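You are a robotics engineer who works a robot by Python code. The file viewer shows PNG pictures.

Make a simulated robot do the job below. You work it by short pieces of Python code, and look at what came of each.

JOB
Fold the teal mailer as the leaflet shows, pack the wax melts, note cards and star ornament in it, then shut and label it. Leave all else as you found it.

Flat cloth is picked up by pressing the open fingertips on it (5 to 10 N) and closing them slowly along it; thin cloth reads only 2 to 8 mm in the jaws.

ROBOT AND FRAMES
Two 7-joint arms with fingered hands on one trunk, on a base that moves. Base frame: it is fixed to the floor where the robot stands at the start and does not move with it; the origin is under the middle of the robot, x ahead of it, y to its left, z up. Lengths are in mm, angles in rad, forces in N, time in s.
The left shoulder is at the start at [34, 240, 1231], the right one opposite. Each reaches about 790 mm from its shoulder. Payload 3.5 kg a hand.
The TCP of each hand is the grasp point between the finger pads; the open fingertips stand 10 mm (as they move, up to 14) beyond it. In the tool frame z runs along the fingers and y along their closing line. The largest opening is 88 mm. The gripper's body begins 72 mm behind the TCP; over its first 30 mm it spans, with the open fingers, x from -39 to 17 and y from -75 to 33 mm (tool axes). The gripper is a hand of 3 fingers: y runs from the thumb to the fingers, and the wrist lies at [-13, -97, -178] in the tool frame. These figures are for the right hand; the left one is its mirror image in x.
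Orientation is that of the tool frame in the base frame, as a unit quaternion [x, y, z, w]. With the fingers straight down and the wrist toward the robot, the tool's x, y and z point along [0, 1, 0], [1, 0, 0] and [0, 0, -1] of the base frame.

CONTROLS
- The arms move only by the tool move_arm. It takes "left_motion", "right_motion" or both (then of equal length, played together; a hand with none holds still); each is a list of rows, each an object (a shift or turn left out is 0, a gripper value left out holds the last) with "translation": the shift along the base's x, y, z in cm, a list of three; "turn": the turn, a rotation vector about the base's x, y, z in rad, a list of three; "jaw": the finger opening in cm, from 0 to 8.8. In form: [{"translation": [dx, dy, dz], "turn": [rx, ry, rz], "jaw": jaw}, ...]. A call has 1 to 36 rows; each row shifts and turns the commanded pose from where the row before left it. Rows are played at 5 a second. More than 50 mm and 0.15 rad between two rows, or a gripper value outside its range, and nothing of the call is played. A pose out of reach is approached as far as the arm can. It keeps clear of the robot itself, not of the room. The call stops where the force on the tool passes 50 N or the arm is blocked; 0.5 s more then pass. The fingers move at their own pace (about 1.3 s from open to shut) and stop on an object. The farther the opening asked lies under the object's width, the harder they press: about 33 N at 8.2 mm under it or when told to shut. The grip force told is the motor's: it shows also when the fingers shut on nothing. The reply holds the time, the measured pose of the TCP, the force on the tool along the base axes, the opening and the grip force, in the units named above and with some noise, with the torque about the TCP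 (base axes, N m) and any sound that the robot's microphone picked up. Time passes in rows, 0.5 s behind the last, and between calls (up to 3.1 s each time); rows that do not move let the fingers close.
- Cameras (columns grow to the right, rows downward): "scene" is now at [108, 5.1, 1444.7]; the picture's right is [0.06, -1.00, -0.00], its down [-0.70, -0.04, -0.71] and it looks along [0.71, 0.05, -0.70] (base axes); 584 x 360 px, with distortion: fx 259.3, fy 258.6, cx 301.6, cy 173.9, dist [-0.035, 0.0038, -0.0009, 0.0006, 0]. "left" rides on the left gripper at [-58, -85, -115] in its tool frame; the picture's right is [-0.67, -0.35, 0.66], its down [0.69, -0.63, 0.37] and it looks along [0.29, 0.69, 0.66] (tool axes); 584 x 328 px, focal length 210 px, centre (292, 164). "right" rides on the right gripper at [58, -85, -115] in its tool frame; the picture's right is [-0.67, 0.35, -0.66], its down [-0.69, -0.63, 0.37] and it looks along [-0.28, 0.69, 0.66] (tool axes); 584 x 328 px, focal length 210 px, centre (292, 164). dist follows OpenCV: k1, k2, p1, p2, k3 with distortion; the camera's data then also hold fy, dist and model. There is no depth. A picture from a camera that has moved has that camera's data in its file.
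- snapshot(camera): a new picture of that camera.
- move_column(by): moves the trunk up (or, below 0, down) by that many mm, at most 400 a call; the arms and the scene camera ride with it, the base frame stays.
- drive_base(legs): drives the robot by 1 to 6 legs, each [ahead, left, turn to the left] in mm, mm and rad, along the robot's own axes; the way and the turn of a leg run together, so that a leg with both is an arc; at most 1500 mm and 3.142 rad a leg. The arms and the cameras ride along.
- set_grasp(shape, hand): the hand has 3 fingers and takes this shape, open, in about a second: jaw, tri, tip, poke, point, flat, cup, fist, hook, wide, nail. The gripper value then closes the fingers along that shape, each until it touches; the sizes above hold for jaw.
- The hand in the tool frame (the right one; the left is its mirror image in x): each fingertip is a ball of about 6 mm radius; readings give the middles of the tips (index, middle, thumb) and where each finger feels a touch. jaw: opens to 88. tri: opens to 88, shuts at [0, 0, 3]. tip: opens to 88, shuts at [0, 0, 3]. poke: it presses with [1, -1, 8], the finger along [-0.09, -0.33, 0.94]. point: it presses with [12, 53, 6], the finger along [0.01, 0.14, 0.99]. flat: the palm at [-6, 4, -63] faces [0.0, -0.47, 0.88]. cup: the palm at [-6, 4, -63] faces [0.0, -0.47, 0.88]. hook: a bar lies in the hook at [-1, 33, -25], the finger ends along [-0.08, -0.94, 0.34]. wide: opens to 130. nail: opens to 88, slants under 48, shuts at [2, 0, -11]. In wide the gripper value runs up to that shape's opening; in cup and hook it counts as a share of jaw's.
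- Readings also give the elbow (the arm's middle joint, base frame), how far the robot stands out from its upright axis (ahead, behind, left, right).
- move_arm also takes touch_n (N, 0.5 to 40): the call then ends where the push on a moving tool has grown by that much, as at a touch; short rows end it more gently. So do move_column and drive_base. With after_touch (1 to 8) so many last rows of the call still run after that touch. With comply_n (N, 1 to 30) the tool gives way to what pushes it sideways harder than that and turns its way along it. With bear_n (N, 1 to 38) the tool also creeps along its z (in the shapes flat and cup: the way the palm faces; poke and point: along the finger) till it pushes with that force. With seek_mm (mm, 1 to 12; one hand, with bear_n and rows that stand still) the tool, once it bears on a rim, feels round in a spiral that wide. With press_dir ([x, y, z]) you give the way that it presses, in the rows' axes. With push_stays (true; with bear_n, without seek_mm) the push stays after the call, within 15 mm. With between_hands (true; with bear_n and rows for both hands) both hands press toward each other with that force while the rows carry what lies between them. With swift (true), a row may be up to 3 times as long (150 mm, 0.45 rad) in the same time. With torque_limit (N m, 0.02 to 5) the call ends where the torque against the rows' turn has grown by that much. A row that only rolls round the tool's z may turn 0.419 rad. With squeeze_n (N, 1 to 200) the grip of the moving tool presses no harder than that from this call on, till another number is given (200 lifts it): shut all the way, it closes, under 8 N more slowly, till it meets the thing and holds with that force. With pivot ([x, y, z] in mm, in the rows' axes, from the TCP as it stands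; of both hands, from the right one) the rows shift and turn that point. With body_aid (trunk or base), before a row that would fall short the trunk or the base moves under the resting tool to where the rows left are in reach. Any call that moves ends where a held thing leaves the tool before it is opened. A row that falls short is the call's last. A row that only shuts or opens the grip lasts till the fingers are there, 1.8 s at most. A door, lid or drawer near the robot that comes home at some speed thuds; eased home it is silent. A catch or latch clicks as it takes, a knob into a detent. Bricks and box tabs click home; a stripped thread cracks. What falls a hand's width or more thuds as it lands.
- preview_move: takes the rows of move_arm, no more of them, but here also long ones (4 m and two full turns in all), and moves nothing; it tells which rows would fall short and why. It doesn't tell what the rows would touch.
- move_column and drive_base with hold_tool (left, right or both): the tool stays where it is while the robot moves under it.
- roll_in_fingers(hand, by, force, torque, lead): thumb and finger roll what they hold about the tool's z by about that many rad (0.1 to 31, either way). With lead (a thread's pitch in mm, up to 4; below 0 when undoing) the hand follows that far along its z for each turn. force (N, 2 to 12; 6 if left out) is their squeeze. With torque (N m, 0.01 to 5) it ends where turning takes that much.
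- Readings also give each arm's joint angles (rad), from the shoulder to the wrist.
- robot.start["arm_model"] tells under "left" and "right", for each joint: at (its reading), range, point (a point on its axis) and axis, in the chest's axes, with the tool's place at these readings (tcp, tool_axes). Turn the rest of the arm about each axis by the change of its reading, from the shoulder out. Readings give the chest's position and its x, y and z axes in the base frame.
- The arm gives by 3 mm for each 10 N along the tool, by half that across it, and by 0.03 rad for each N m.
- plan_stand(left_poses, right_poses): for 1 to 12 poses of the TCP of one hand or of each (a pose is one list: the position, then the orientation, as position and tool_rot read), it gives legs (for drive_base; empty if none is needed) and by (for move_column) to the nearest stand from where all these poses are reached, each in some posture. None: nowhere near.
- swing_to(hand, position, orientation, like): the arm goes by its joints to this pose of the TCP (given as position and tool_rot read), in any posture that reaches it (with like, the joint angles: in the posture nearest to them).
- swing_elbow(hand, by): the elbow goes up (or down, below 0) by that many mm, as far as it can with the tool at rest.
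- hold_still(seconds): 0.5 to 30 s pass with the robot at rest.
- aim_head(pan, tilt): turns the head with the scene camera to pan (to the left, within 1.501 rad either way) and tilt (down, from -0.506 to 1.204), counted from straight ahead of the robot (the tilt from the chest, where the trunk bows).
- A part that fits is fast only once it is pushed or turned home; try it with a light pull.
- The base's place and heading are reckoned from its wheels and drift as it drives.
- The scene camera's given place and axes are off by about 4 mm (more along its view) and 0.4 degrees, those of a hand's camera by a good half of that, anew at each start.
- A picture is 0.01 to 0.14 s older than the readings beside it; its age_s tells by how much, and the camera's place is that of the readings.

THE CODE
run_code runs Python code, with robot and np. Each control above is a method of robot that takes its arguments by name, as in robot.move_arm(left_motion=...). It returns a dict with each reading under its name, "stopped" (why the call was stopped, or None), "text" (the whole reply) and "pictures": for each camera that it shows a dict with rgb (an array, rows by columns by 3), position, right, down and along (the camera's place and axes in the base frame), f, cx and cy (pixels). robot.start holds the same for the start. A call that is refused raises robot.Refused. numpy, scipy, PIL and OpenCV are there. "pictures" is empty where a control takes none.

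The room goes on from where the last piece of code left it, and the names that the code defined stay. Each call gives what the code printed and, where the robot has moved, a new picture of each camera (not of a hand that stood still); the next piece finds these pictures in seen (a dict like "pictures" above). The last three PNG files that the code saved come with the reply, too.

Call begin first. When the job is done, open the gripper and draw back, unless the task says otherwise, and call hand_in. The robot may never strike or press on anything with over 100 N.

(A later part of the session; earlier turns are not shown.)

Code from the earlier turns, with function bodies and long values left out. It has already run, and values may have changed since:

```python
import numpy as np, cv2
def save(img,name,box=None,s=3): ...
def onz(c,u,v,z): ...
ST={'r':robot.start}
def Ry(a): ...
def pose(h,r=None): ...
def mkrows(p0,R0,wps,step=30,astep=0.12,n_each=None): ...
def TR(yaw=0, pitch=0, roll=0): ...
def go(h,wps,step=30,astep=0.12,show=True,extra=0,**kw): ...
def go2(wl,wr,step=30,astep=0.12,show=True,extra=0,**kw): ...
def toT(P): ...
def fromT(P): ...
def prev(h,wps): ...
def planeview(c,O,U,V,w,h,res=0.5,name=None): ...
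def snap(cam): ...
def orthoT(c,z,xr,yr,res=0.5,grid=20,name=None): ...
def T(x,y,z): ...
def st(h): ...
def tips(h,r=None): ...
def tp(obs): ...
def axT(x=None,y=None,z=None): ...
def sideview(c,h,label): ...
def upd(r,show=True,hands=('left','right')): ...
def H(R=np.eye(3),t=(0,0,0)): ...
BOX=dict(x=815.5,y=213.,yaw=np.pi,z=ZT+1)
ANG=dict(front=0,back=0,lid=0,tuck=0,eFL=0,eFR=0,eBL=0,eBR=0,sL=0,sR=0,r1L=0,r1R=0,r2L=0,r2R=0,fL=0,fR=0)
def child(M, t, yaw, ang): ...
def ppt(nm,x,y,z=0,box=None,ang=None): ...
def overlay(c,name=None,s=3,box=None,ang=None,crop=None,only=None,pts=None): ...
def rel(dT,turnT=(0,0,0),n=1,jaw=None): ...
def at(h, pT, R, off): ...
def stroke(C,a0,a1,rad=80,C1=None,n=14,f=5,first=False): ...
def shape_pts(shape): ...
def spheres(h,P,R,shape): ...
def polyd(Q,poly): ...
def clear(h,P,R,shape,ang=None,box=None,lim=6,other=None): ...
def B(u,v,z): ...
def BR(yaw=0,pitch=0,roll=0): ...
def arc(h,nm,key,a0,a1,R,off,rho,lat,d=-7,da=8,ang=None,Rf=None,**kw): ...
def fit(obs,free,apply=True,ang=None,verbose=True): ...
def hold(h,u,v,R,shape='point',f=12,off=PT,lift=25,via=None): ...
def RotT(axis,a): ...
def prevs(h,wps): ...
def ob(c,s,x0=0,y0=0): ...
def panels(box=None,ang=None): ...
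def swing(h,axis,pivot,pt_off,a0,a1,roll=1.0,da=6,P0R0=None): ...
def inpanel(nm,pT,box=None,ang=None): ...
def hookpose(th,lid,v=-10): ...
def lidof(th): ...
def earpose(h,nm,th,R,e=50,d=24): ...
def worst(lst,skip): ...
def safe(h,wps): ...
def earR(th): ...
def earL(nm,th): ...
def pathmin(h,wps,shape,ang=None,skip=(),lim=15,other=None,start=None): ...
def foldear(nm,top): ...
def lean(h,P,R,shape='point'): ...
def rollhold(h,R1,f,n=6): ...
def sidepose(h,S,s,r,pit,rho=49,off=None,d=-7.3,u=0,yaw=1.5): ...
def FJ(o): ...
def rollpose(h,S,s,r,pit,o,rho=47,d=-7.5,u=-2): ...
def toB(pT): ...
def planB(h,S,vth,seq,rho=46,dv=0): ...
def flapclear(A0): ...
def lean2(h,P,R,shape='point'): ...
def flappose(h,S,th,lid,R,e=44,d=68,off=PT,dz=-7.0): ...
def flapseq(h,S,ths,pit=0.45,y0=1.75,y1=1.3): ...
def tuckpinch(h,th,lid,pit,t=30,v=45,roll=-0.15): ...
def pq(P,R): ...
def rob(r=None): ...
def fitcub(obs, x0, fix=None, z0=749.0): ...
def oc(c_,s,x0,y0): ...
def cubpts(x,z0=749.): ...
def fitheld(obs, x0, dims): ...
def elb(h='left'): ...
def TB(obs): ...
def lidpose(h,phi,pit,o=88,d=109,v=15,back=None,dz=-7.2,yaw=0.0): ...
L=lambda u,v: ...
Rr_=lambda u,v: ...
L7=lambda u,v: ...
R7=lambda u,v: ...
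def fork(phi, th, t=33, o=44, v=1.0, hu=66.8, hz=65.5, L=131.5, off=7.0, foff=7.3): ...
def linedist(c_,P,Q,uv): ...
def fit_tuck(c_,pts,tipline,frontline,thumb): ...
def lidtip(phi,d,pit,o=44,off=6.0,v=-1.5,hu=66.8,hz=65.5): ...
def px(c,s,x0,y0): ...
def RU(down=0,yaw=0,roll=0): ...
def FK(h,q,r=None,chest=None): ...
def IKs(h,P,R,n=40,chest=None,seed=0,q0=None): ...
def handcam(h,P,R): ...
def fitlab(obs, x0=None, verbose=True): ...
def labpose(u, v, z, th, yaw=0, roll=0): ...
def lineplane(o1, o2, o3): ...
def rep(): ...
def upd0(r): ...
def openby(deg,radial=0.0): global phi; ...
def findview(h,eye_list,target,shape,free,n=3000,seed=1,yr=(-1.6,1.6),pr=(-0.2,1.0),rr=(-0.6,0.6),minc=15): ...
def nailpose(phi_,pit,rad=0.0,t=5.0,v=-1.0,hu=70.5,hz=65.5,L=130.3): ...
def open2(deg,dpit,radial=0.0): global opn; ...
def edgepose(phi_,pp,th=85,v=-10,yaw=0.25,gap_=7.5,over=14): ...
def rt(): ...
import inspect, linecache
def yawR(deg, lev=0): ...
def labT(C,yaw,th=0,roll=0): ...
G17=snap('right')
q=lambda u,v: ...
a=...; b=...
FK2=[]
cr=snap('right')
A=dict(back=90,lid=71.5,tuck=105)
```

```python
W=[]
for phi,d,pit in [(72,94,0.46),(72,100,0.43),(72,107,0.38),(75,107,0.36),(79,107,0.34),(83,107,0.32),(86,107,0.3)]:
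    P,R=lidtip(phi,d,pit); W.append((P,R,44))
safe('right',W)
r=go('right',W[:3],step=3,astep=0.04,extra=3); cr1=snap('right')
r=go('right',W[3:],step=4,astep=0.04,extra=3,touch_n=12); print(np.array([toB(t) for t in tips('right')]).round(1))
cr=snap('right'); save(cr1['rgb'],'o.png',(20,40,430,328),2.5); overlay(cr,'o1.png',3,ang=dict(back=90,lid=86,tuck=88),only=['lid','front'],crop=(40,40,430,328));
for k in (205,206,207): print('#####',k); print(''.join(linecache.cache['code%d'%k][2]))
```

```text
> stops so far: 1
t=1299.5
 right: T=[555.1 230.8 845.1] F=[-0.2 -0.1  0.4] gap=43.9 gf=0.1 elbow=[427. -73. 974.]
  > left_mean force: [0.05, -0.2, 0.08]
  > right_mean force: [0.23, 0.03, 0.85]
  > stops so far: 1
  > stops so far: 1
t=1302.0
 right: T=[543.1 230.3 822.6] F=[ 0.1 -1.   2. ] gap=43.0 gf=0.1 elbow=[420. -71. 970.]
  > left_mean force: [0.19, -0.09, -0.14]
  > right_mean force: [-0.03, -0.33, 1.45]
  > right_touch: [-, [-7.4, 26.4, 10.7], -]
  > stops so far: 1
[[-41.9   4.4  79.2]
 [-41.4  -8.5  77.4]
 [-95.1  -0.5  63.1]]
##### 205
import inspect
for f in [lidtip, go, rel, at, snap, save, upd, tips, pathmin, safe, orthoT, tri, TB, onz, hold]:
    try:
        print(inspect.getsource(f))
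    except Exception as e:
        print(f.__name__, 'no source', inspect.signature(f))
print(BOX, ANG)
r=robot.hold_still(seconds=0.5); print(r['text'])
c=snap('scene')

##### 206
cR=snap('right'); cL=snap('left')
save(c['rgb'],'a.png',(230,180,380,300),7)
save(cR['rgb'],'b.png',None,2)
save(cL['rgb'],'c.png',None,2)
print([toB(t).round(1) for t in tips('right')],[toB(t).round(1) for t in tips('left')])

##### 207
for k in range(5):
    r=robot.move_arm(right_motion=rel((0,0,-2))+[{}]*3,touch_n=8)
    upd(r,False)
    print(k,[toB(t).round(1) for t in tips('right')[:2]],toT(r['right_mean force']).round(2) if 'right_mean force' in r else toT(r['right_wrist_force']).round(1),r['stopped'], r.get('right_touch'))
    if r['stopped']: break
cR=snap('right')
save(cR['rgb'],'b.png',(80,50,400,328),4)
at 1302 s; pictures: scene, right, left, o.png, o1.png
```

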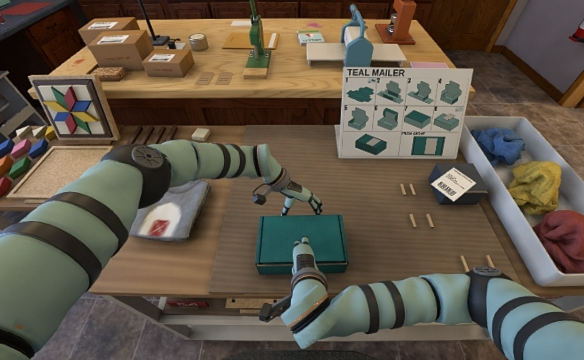

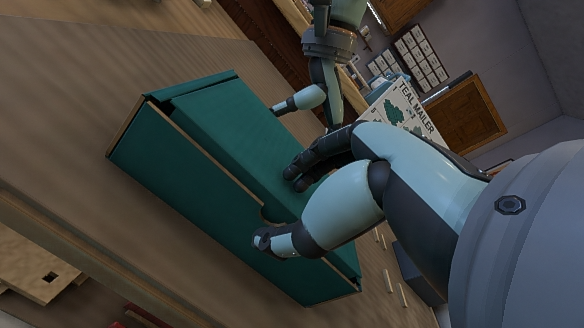

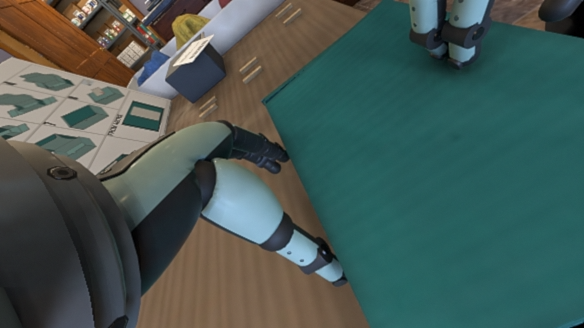

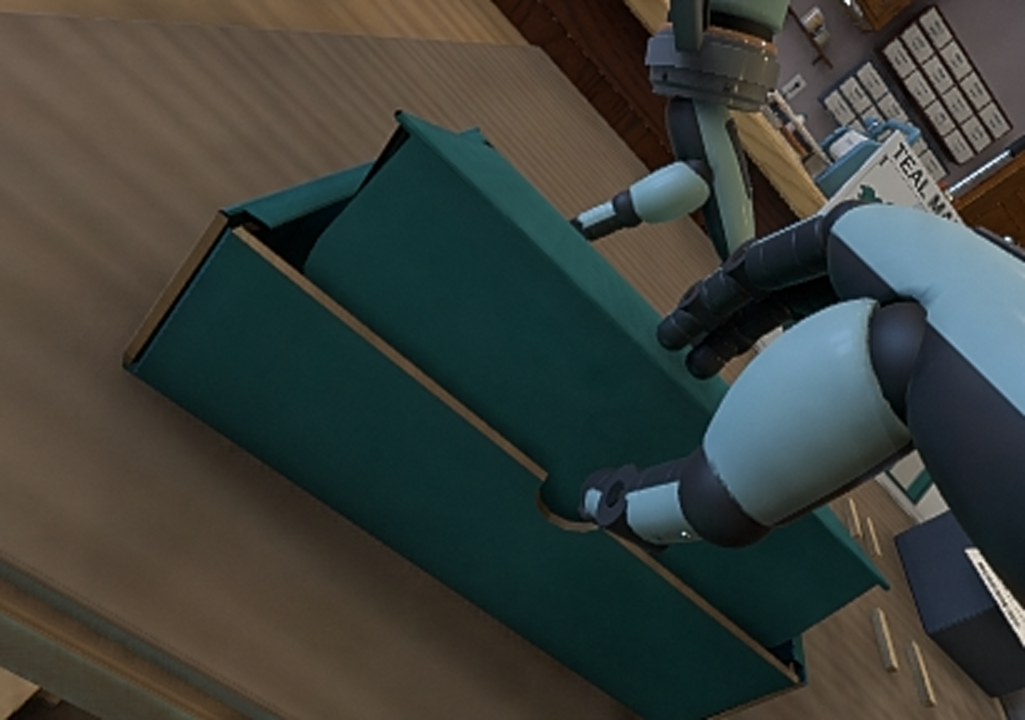

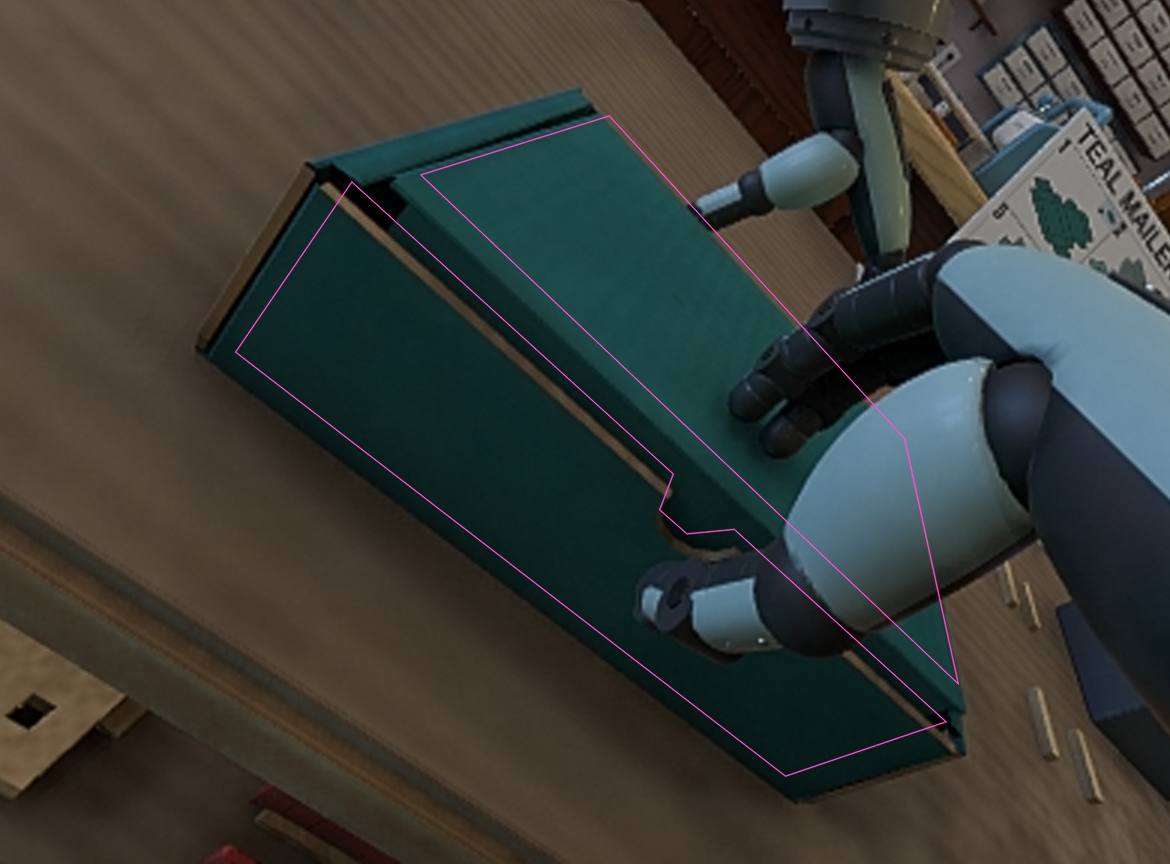

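```python
for k in range(3):
    r=upd(robot.move_arm(right_motion=rel((0,0,-1.9))+[{}]*3,touch_n=8),False)
    print(k,[toB(t).round(1) for t in tips('right')[:2]],toT(r.get('right_mean force',r['right_wrist_force'])).round(2),r['stopped'])
    if r['stopped']: break
cA=snap('right')
r=upd(robot.move_arm(right_motion=rel((0,0,8),n=3)+[{}]*4),False)
cB=snap('right'); cl=snap('left')
save(cA['rgb'],'o.png',(100,50,400,328),4); save(cB['rgb'],'o1.png',(100,50,400,328),4)
```

```text
> stops so far: 1
0 [array([-41.6,   4.2,  79.2]), array([-40.4,  -9. ,  79.7])] [-0.21  0.11  1.44] None
  > stops so far: 1
1 [array([-41.7,   4. ,  77. ]), array([-40.3,  -9.4,  76.4])] [-0.46 -0.06  0.99] None
  > stops so far: 1
2 [array([-42.3,   5.4,  73.2]), array([-41.8,  -7.8,  72.8])] [ 0.84 -0.29  1.37] None
  > stops so far: 1
at 1307 s; pictures: scene, o.png, o1.png
```

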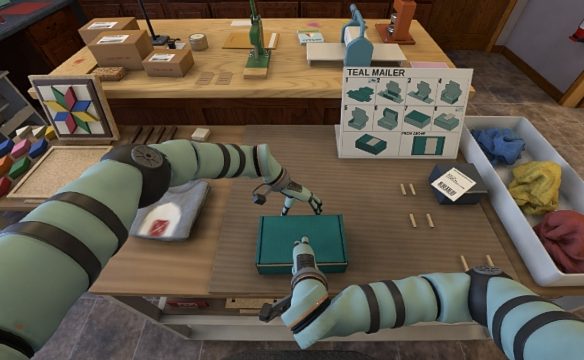

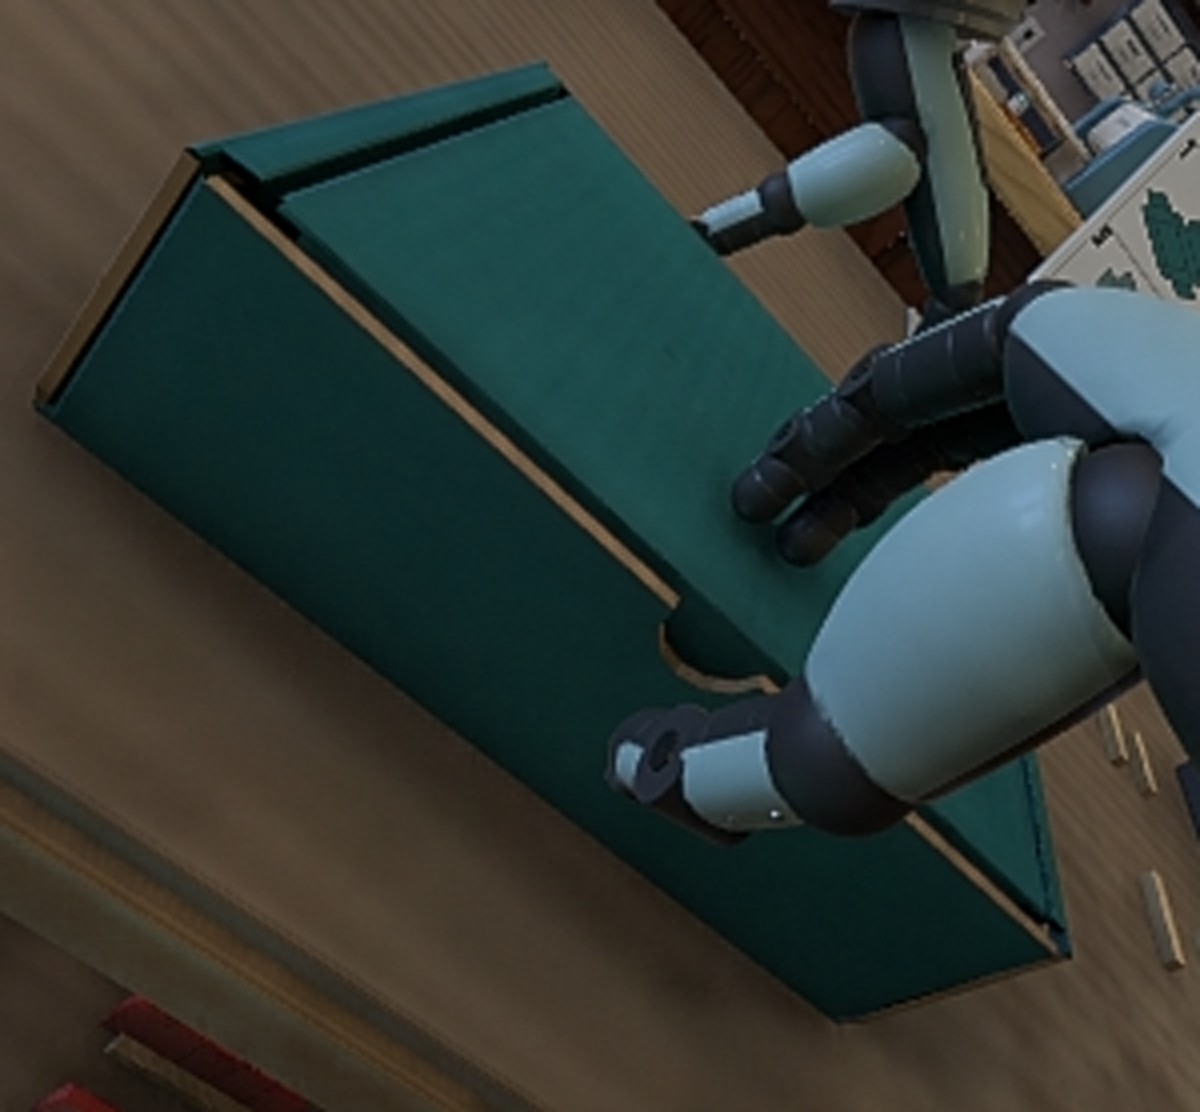

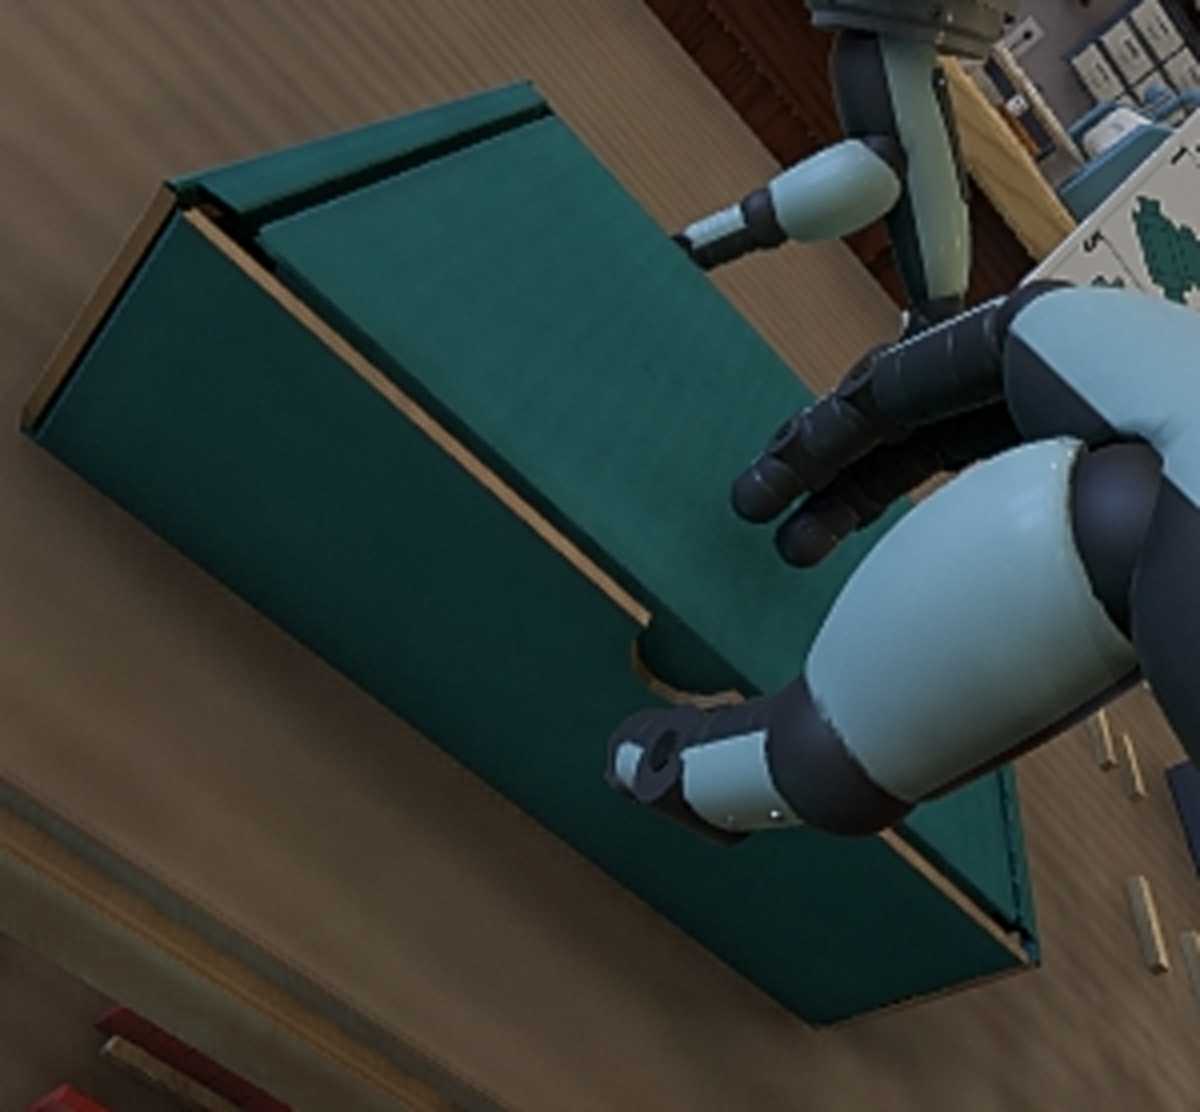

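```python
PL,RL=pose('left')
W=[(PL+fromT([14,0,0]),RL),(PL+fromT([24,0,60]),RL),(T(*B(110,150,125)),RL),(T(*B(10,200,110)),BR(-1.45,0.3,0))]
print(pathmin('left',W[1:],('jaw',88),ang=dict(lid=90,tuck=90),lim=15,other=('right',*pose('right'),('jaw',44)),start=W[0])); safe('left',W)
r=go('left',W,step=22,extra=1)
ANG.update(lid=90,tuck=88,back=90)
P,R=pose('right'); W=[(P+fromT([-10,0,60]),BR(0,0.1),88)]
safe('right',W); r=go('right',W,step=20,extra=3)
cr=snap('right'); cl=snap('left')
save(cr['rgb'],'o.png',(70,80,350,328),4); save(cl['rgb'],'o1.png',(200,40,480,280),4)
```

```text
{'back': ('th3', 13.5, 0), 'lid': ('th3', 14.9, 0)}
  > stops so far: 1
t=1310.9
 left: T=[615.3 432.9 861.1] F=[ 0.6  0.1 -0.1] gap=84.1 gf=0.1 elbow=[ 423.  697. 1190.]
  > stops so far: 1
  > stops so far: 1
t=1312.7
 right: T=[533.5 231.7 886.7] F=[ 0.6 -0.5  0.6] gap=81.9 gf=0.0 elbow=[410. -56. 958.]
  > left_mean force: [0.11, 0.0, 0.22]
  > right_mean force: [0.01, -0.07, 0.14]
  > stops so far: 1
at 1313 s; pictures: scene, right, left, o.png, o1.png
```

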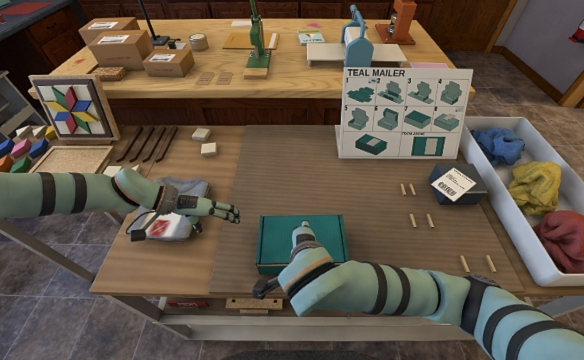

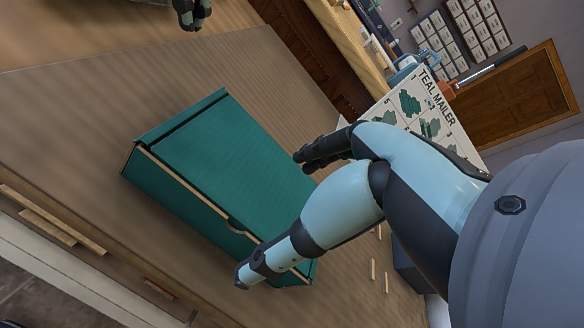

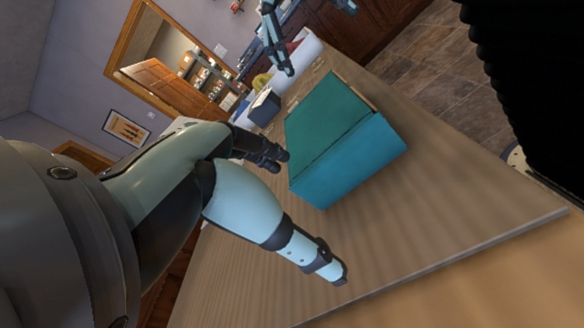

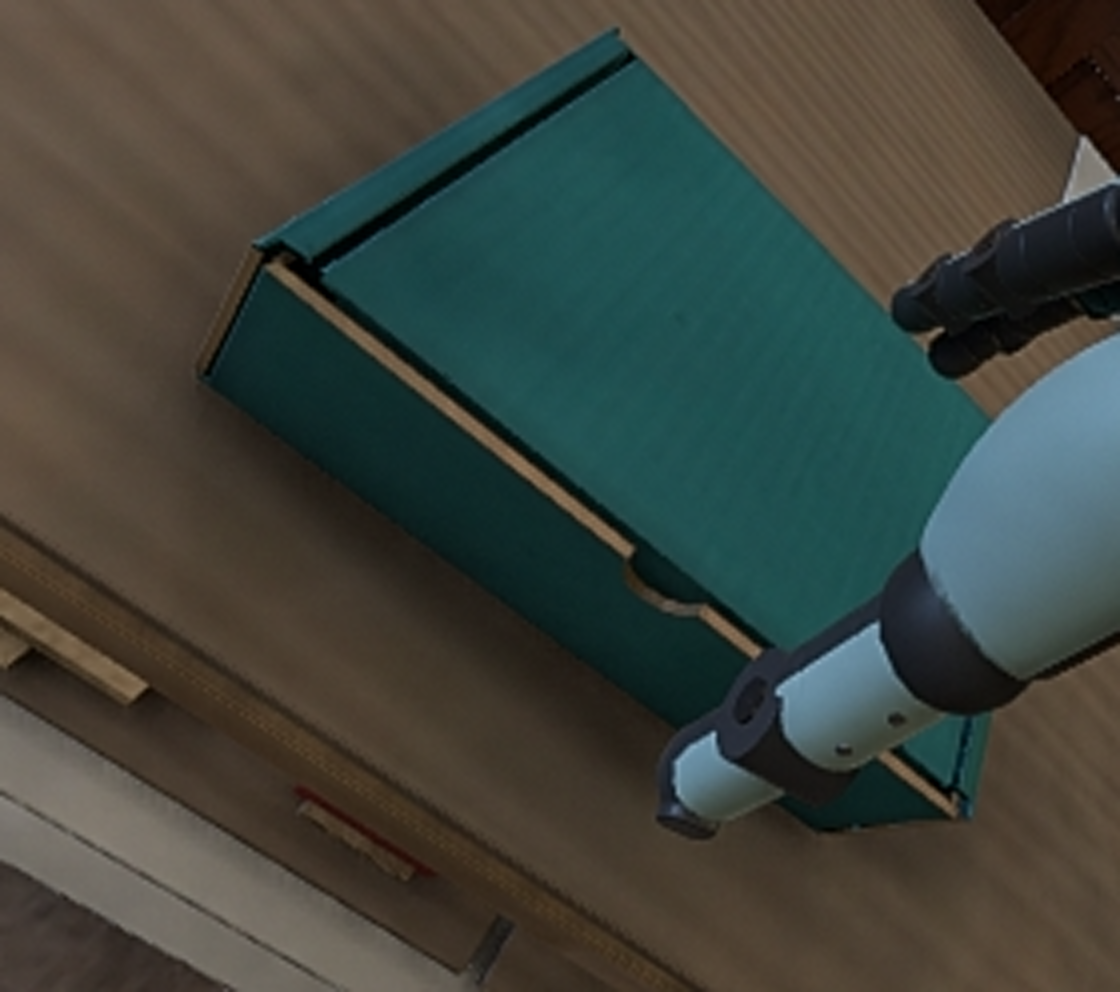

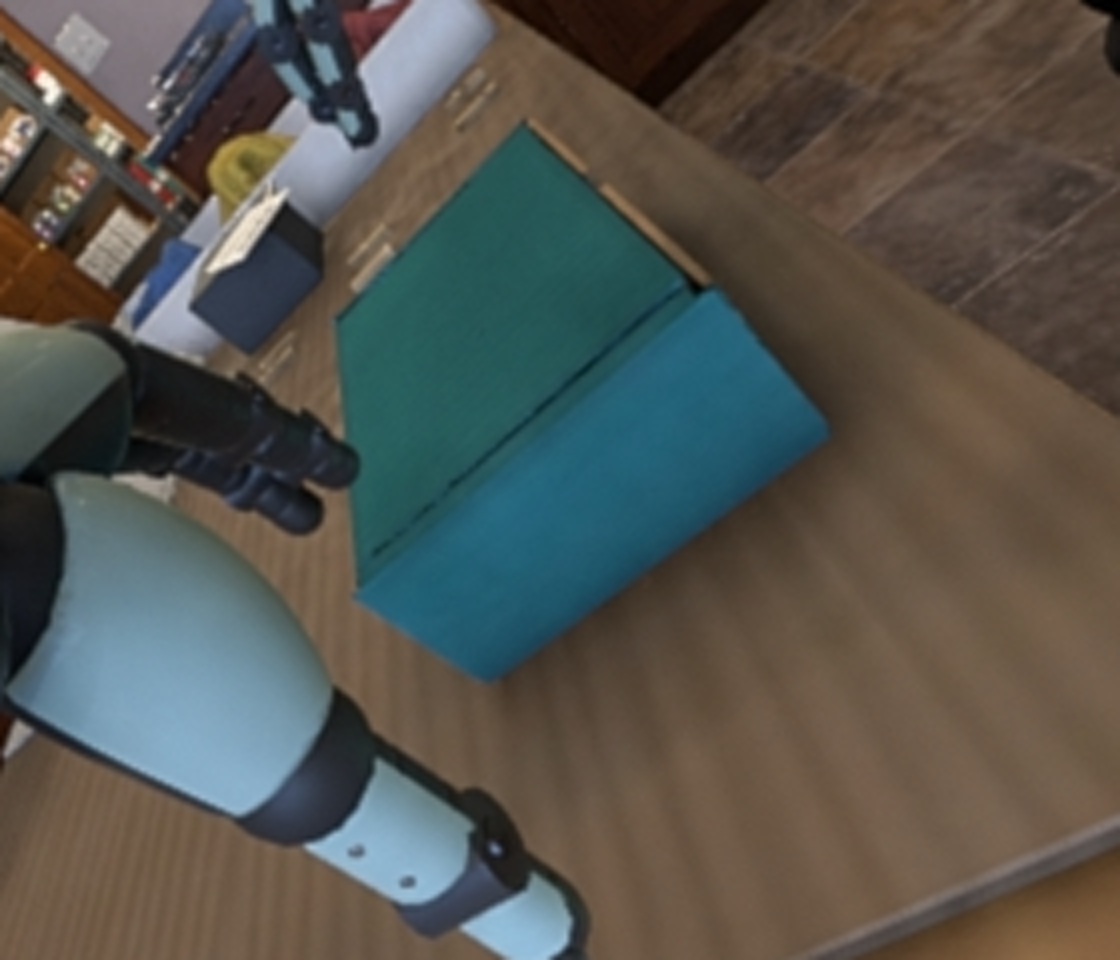

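```python
Rr_=px(cr,4,70,80); L=px(cl,4,200,40)
pts={'sL top front':[Rr_(253,244),L(720,289)],'sL top back':[Rr_(617,29),L(356,596)],'sL bot front':[Rr_(197,375),L(829,431)],'lid FL':[Rr_(323,273),L(689,289)],'lid FR':[Rr_(950,791),L(527,127)],'lid BL':[Rr_(637,60),L(369,554)],'notch L':[Rr_(630,551),L(604,190)],'notch R':[Rr_(703,610),L(584,170)],'front top L':[Rr_(272,264),L(707,284)],'front top R':[Rr_(955,814),L(530,120)]}
for k,v in pts.items():
    p,e=tp(v); print(k,p.round(1),toB(p).round(1),e)
o=ob(cl,4,200,40); o2=ob(cr,4,70,80)
obs=[o('sL',(65,69),720,289),o('sL',(0,69),829,431),o('sL',(0,-69),491,683),o('sL',(65,-69),356,596),o('sR',(65,69),336,318),
 o2('sL',(65,69),253,244),o2('sL',(0,69),197,375),o2('sL',(65,-69),617,29),o2('sR',(65,-69),968,818),o2('sR',(0,-69),822,833)]
b,a=fit(obs,['x','y','yaw'],apply=False)
src={k:''.join(v[2]) for k,v in linecache.cache.items() if k.startswith('code')}
print([k for k,s in src.items() if 'qb-qa' in s or 'labpose(' in s])
```

```text
sL top front [534.2 338.7 817.7] [-75.1 109.   68.7] [0.5 0.5]
sL top back [668.3 341.5 817.6] [ 59.  108.3  68.6] [0.3 0.3]
sL bot front [535.5 337.2 756.1] [-73.8 107.5   7.1] [0.6 0.6]
lid FL [539.6 327.5 816.9] [-70.   97.7  67.9] [0.6 0.6]
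lid FR [543.3 131.8 818.3] [-71.4 -98.1  69.3] [0.5 0.5]
lid BL [660.3 329.9 820. ] [50.7 96.9 71. ] [1.1 1.1]
notch L [537.6 241.2 816.7] [-74.2  11.4  67.7] [0.4 0.4]
notch R [537.7 218.9 818.1] [-74.7 -10.9  69.1] [0.8 0.8]
front top L [534.7 333.6 817.6] [-74.7 103.9  68.6] [0.5 0.5]
front top R [540.  127.4 817.9] [ -74.8 -102.4   68.9] [1. 1.]
{'x': 607.0, 'y': 230.3, 'yaw': 0.031} res [1.3 2.5 2.3 3.1 2.7 2.5 4.2 0.1 1.3 2.6]
['code223', 'code224', 'code232', 'code233', 'code235', 'code246', 'code329']
at 1313 s; pictures: none, as the robot has not moved
```

```python
BOX.update(x=606.0,y=230.5,yaw=0.029)
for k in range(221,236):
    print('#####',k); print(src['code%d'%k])
```

```text
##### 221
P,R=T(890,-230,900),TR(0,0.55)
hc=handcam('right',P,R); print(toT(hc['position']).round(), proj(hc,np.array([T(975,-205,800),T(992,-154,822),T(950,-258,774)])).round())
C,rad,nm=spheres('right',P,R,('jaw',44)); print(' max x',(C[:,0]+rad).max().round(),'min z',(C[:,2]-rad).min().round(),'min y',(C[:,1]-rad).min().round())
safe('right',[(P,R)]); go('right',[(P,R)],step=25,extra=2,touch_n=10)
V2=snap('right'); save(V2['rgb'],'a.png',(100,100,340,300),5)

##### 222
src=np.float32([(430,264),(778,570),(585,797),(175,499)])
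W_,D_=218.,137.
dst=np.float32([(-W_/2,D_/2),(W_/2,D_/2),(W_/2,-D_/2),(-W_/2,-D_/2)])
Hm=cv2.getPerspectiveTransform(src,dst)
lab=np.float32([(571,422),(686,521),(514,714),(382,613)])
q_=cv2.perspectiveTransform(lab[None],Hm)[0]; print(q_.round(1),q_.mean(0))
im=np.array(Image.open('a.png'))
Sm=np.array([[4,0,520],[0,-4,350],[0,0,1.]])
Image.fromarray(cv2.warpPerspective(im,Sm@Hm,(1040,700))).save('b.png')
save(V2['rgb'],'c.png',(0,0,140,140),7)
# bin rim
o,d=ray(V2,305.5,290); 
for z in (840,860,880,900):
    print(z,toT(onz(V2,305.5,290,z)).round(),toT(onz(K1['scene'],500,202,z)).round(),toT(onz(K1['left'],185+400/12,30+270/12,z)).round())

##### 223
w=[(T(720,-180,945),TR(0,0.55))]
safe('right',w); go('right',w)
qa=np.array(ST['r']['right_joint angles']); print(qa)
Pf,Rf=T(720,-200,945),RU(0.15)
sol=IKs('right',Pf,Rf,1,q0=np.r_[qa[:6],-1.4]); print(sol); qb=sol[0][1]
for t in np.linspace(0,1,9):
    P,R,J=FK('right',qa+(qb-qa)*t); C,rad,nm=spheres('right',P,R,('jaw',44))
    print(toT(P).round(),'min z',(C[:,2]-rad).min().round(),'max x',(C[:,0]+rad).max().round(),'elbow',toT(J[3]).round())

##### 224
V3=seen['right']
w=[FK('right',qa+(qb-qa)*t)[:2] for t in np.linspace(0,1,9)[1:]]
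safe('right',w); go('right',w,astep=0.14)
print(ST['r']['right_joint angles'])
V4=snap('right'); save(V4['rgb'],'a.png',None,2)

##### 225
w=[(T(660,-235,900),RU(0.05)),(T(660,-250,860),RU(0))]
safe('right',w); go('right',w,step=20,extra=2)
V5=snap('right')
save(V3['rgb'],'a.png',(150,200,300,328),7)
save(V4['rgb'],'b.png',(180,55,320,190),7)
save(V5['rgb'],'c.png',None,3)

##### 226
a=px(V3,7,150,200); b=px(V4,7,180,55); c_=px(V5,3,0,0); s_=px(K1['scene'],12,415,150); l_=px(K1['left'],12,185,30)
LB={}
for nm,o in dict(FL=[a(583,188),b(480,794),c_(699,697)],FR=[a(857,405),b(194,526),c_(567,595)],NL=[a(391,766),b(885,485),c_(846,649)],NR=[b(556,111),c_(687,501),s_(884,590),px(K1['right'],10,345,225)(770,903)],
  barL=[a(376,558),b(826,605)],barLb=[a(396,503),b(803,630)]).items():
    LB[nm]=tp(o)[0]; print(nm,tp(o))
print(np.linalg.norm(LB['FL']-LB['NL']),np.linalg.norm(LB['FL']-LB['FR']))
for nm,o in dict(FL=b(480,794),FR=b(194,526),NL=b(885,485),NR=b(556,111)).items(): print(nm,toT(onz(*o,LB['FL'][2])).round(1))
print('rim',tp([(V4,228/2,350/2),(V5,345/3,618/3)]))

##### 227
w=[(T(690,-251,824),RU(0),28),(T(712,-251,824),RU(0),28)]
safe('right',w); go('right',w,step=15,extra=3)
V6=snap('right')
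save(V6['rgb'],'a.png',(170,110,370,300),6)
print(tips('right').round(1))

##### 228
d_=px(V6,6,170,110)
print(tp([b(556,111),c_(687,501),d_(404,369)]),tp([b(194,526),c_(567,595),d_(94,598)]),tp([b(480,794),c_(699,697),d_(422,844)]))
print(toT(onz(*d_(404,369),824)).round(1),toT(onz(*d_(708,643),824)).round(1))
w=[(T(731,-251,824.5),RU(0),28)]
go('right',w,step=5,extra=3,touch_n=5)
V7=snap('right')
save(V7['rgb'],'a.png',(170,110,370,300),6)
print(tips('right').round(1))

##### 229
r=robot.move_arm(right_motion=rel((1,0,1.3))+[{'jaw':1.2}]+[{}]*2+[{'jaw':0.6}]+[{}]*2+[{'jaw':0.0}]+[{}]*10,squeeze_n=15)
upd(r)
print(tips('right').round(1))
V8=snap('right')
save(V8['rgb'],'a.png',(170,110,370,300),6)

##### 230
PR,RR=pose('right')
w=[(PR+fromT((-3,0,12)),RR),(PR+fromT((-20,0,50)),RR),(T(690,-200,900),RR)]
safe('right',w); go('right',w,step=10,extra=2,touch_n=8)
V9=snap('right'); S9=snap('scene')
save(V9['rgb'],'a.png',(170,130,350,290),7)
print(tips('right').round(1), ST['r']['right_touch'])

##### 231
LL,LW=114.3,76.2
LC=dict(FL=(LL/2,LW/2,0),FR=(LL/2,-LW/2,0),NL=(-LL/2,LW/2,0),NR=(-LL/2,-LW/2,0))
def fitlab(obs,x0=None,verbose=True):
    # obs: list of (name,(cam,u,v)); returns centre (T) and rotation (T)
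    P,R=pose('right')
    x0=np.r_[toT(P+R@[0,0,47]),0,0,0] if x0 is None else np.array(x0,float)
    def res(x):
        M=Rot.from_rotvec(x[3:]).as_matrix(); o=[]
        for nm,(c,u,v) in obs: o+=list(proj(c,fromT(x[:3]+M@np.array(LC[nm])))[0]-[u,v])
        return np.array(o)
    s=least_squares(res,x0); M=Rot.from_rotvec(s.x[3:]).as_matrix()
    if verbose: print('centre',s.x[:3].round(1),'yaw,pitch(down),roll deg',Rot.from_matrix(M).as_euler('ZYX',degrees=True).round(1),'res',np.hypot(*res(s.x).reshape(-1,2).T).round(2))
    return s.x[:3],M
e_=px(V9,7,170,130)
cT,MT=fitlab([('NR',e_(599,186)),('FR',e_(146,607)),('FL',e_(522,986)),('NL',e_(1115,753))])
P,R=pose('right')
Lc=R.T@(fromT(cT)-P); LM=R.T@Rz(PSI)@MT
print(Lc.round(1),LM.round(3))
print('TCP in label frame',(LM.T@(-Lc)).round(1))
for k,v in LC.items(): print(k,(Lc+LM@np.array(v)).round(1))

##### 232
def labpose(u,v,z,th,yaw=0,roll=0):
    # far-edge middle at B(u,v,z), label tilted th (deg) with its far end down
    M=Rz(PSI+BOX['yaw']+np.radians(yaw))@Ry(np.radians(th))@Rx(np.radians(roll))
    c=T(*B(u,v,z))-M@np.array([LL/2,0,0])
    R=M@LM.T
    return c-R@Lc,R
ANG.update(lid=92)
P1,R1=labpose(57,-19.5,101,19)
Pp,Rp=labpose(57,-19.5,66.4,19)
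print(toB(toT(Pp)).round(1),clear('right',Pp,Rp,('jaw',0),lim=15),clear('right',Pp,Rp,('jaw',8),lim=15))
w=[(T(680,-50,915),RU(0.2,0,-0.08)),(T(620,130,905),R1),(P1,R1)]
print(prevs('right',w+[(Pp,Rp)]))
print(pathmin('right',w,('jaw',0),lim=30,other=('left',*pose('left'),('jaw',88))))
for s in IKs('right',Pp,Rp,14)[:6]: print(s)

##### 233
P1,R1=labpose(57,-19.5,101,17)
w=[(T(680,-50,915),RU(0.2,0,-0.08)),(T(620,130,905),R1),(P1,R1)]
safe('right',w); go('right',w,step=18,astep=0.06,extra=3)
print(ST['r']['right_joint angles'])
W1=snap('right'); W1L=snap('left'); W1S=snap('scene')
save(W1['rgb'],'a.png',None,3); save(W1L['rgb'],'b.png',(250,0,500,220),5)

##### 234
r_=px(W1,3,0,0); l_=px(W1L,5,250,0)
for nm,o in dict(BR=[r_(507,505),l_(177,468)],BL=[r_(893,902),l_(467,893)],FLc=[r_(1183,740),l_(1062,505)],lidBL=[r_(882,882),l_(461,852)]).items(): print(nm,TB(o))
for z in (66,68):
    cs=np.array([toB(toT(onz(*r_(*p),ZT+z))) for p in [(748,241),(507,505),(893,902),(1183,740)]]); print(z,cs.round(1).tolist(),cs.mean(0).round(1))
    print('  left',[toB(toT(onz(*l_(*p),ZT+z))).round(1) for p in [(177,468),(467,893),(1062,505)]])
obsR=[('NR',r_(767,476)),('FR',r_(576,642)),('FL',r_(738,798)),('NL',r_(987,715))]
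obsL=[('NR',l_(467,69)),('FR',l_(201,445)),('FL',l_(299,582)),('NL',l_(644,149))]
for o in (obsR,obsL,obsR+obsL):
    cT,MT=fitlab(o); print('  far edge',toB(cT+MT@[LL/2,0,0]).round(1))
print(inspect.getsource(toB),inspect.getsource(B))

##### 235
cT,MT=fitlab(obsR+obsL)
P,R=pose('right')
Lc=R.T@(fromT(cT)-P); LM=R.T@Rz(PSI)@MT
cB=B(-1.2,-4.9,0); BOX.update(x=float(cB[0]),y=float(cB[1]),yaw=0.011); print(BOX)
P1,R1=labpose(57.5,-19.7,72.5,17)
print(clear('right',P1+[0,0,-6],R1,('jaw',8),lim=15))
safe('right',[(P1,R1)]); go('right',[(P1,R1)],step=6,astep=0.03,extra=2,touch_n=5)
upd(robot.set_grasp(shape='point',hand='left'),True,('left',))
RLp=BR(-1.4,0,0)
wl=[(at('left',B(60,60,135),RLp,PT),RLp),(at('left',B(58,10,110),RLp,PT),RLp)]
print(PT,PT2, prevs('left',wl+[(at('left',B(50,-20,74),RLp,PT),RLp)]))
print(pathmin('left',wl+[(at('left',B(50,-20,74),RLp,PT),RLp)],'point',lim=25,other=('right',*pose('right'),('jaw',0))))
at 1313 s; pictures: none, as the robot has not moved
```

```python
g=px(G17,4,150,110); S=snap('scene'); save(S['rgb'],'o.png',(420,155,490,215),14)
cP,MP=fitlab([('NL',g(472,131)),('NR',g(237,437)),('FR',g(835,829))],x0=[779,-213,826,0,0,-0.96])
print([ (nm,toT(onz(*g(*uv),825.5)).round(1)) for nm,uv in [('NL',(472,131)),('NR',(237,437)),('FR',(835,829))]])
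print(ST['r']['right_joint angles'], np.array(robot.start['arm_model']['right']['range']).round(2).tolist())
for dn in (0.2,0.6,0.9,1.05,1.2):
    out=IKs('right',T(*B(-55,-20,78)),RU(dn,BOX['yaw']),n=10)
    print(dn,out[:3])
```

```text
centre [ 779.6 -212.6  826.7] yaw,pitch(down),roll deg [-54.8  -0.8   0.9] res [0. 0. 0.]
[('NL', array([ 778.5, -143.4,  825.5])), ('NR', array([ 715.4, -188. ,  825.5])), ('FR', array([ 782.6, -282. ,  825.5]))]
[0.696, 0.316, -1.127, 2.166, 0.866, -2.409, 2.217] [[-1.15, 2.97], [-0.4, 2.57], [-2.57, 2.57], [0.03, 2.51], [-2.86, 2.86], [-2.86, 2.86], [-3.0, 3.0]]
0.2 [(0.54, array([ 0.22,  0.17, -1.01,  1.97,  0.15, -1.84, -1.54]), array([273., -35., 896.])), (0.54, array([ 0.28,  0.21, -1.06,  1.98,  0.21, -1.88, -1.44]), array([292., -45., 901.])), (0.49, array([ 0.72,  0.38, -1.42,  1.99,  2.37,  2.06,  0.9 ]), array([412., -70., 963.]))]
0.6 [(0.55, array([ 0.61,  0.29, -1.05,  1.96,  1.1 , -2.25, -1.07]), array([389., -52., 944.])), (0.31, array([ 0.19, -0.09, -0.7 ,  1.94,  0.6 , -2.28, -1.67]), array([265.,  37., 898.])), (0.19, array([ 0.64,  0.31, -1.08,  1.96,  2.67,  2.23,  0.51]), array([398., -56., 950.]))]
0.9 [(0.68, array([ 1.01,  0.43, -1.26,  1.83,  1.6 , -1.94, -1.01]), array([ 481.,  -64., 1036.])), (0.24, array([ 1.15,  0.47, -1.4 ,  1.84, -2.62,  1.76,  1.04]), array([ 502.,  -63., 1071.])), (0.15, array([ 1.08,  0.45, -1.33,  1.84, -2.71,  1.85,  0.95]), array([ 491.,  -64., 1053.]))]
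1.05 [(0.78, array([ 1.09,  0.44, -1.28,  1.74,  1.78, -1.88, -1.1 ]), array([ 494.,  -60., 1055.])), (0.41, array([ 1.16,  0.46, -1.36,  1.74, -2.45,  1.77,  0.92]), array([ 504.,  -59., 1074.])), (0.35, array([ 1.11,  0.45, -1.31,  1.74, -2.52,  1.84,  0.87]), array([ 497.,  -60., 1062.]))]
1.2 [(0.83, array([ 1.13,  0.43, -1.28,  1.62,  1.97, -1.87, -1.2 ]), array([ 501.,  -52., 1065.])), (0.56, array([ 1.17,  0.44, -1.33,  1.62, -2.3 ,  1.81,  0.79]), array([ 506.,  -52., 1076.])), (0.51, array([ 1.14,  0.43, -1.3 ,  1.62, -2.35,  1.86,  0.76]), array([ 502.,  -52., 1068.]))]
at 1315 s; pictures: o.png
```

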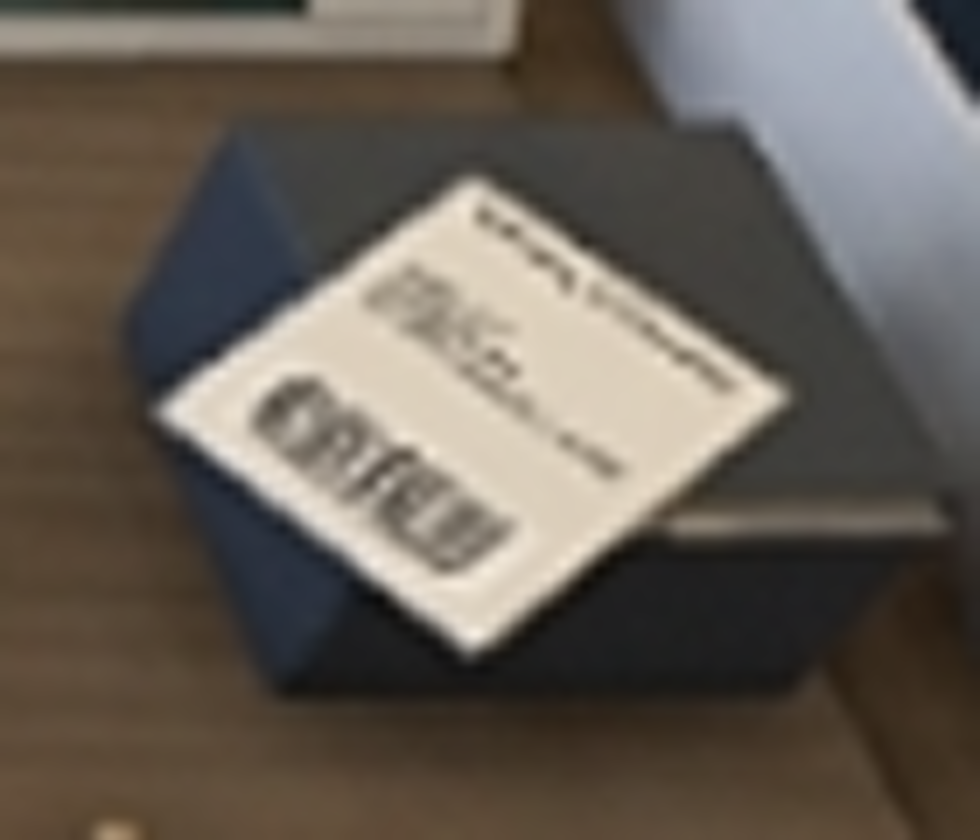

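```python
w=[(T(600,130,940),TR(0,0.3),44),(T(690,-60,950),TR(-0.3,0.55),44)]
safe('right',w); go('right',w,step=25)
upd(robot.swing_elbow(hand='right',by=80),True,('right',))
qa=np.array(ST['r']['right_joint angles']); print(qa)
YP=np.radians(-54.8)
Pf,Rf=T(700,-95,945),RU(0.15,YP)
sol=IKs('right',Pf,Rf,1,q0=np.r_[qa[:4],0.7,-1.5,-0.9]); print(sol); qb=sol[0][1]
for t in np.linspace(0,1,9):
    P,R,J=FK('right',qa+(qb-qa)*t); C,rad,nm=spheres('right',P,R,('jaw',44))
    print(toT(P).round(),'min z',(C[:,2]-rad).min().round(),'max x',(C[:,0]+rad).max().round(),'elbow',toT(J[3]).round())
```

```text
> stops so far: 1
t=1320.3
 right: T=[688.7 -61.4 949.5] F=[ 1.  -0.1 -0.1] gap=43.6 gf=0.0 elbow=[ 372. -262. 1107.]
  > stops so far: 1
t=1321.4
 right: T=[690.  -62.1 947.3] F=[-0.4  0.4 -0.1] gap=43.6 gf=0.1 elbow=[ 406. -255. 1182.]
  > stops so far: 1
[ 1.147  1.278 -1.552  2.194  0.459 -1.676  2.491]
[(0.7, array([ 1.35,  0.98, -1.56,  1.81,  1.42, -1.98, -0.27]), array([ 483., -182., 1182.]))]
[688. -61. 951.] min z 928.0 max x 719.0 elbow [ 410. -254. 1183.]
[688. -75. 939.] min z 919.0 max x 721.0 elbow [ 420. -247. 1181.]
[686. -88. 932.] min z 917.0 max x 724.0 elbow [ 430. -239. 1180.]
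[684. -98. 930.] min z 918.0 max x 726.0 elbow [ 440. -230. 1179.]
[ 683. -105.  931.] min z 911.0 max x 725.0 elbow [ 449. -222. 1179.]
[ 685. -109.  935.] min z 908.0 max x 721.0 elbow [ 458. -212. 1179.]
[ 688. -108.  940.] min z 908.0 max x 717.0 elbow [ 467. -203. 1180.]
[ 694. -103.  944.] min z 906.0 max x 715.0 elbow [ 475. -193. 1181.]
[701. -94. 946.] min z 903.0 max x 713.0 elbow [ 483. -182. 1182.]
at 1321 s; pictures: scene, right
```

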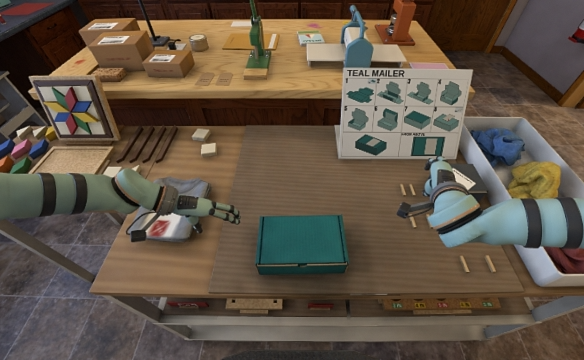

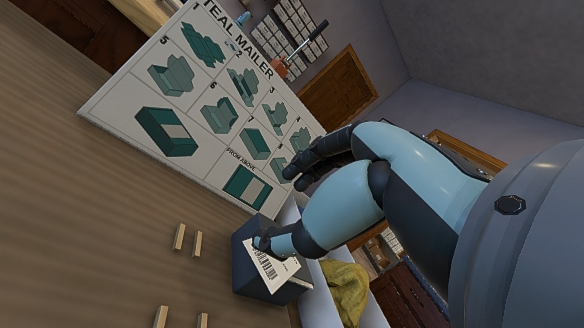

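```python
w=[FK('right',qa+(qb-qa)*t)[:2] for t in np.linspace(0,1,9)[1:]]
safe('right',w); go('right',w,astep=0.14); print(ST['r']['right_joint angles'])
H1=snap('right')
dP=np.array([np.cos(YP),np.sin(YP),0]); nP=np.array([-np.sin(YP),np.cos(YP),0]); NE=np.array([746.7,-165.9,825.5])
w=[(T(*(NE-60*dP+[0,0,40])),RU(0.05,YP),28),(T(*(NE-35*dP)),RU(0,YP),28)]
C,rad,nm=spheres('right',w[1][0],w[1][1],('jaw',28)); print('min z',(C[:,2]-rad).min().round(), pathmin('right',w,('jaw',28),lim=30))
safe('right',w); go('right',w,step=15,extra=3); print(tips('right').round(1))
H2=snap('right'); save(H1['rgb'],'o.png',None,2); save(H2['rgb'],'o1.png',(150,100,390,310),5)
```

```text
> stops so far: 1
t=1326.6
 right: T=[701.2 -92.7 946.2] F=[0.6 0.7 0.2] gap=43.6 gf=0.1 elbow=[ 503. -150. 1248.]
  > stops so far: 1
[1.681, 0.932, -1.99, 1.822, 1.477, -1.688, -0.227]
min z 782.0 {}
  > stops so far: 1
t=1329.3
 right: T=[ 726.  -139.2  825.7] F=[ 0.  -0.1  0.4] gap=27.4 gf=0.1 elbow=[ 511. -125. 1145.]
  > left_mean force: [0.03, 0.19, 0.24]
  > right_mean force: [0.17, -0.05, 0.06]
  > stops so far: 1
[[ 724.  -144.   805.9]
 [ 734.3 -136.   805.5]
 [ 727.6 -141.8  846.7]]
at 1329 s; pictures: scene, right, o.png, o1.png
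```

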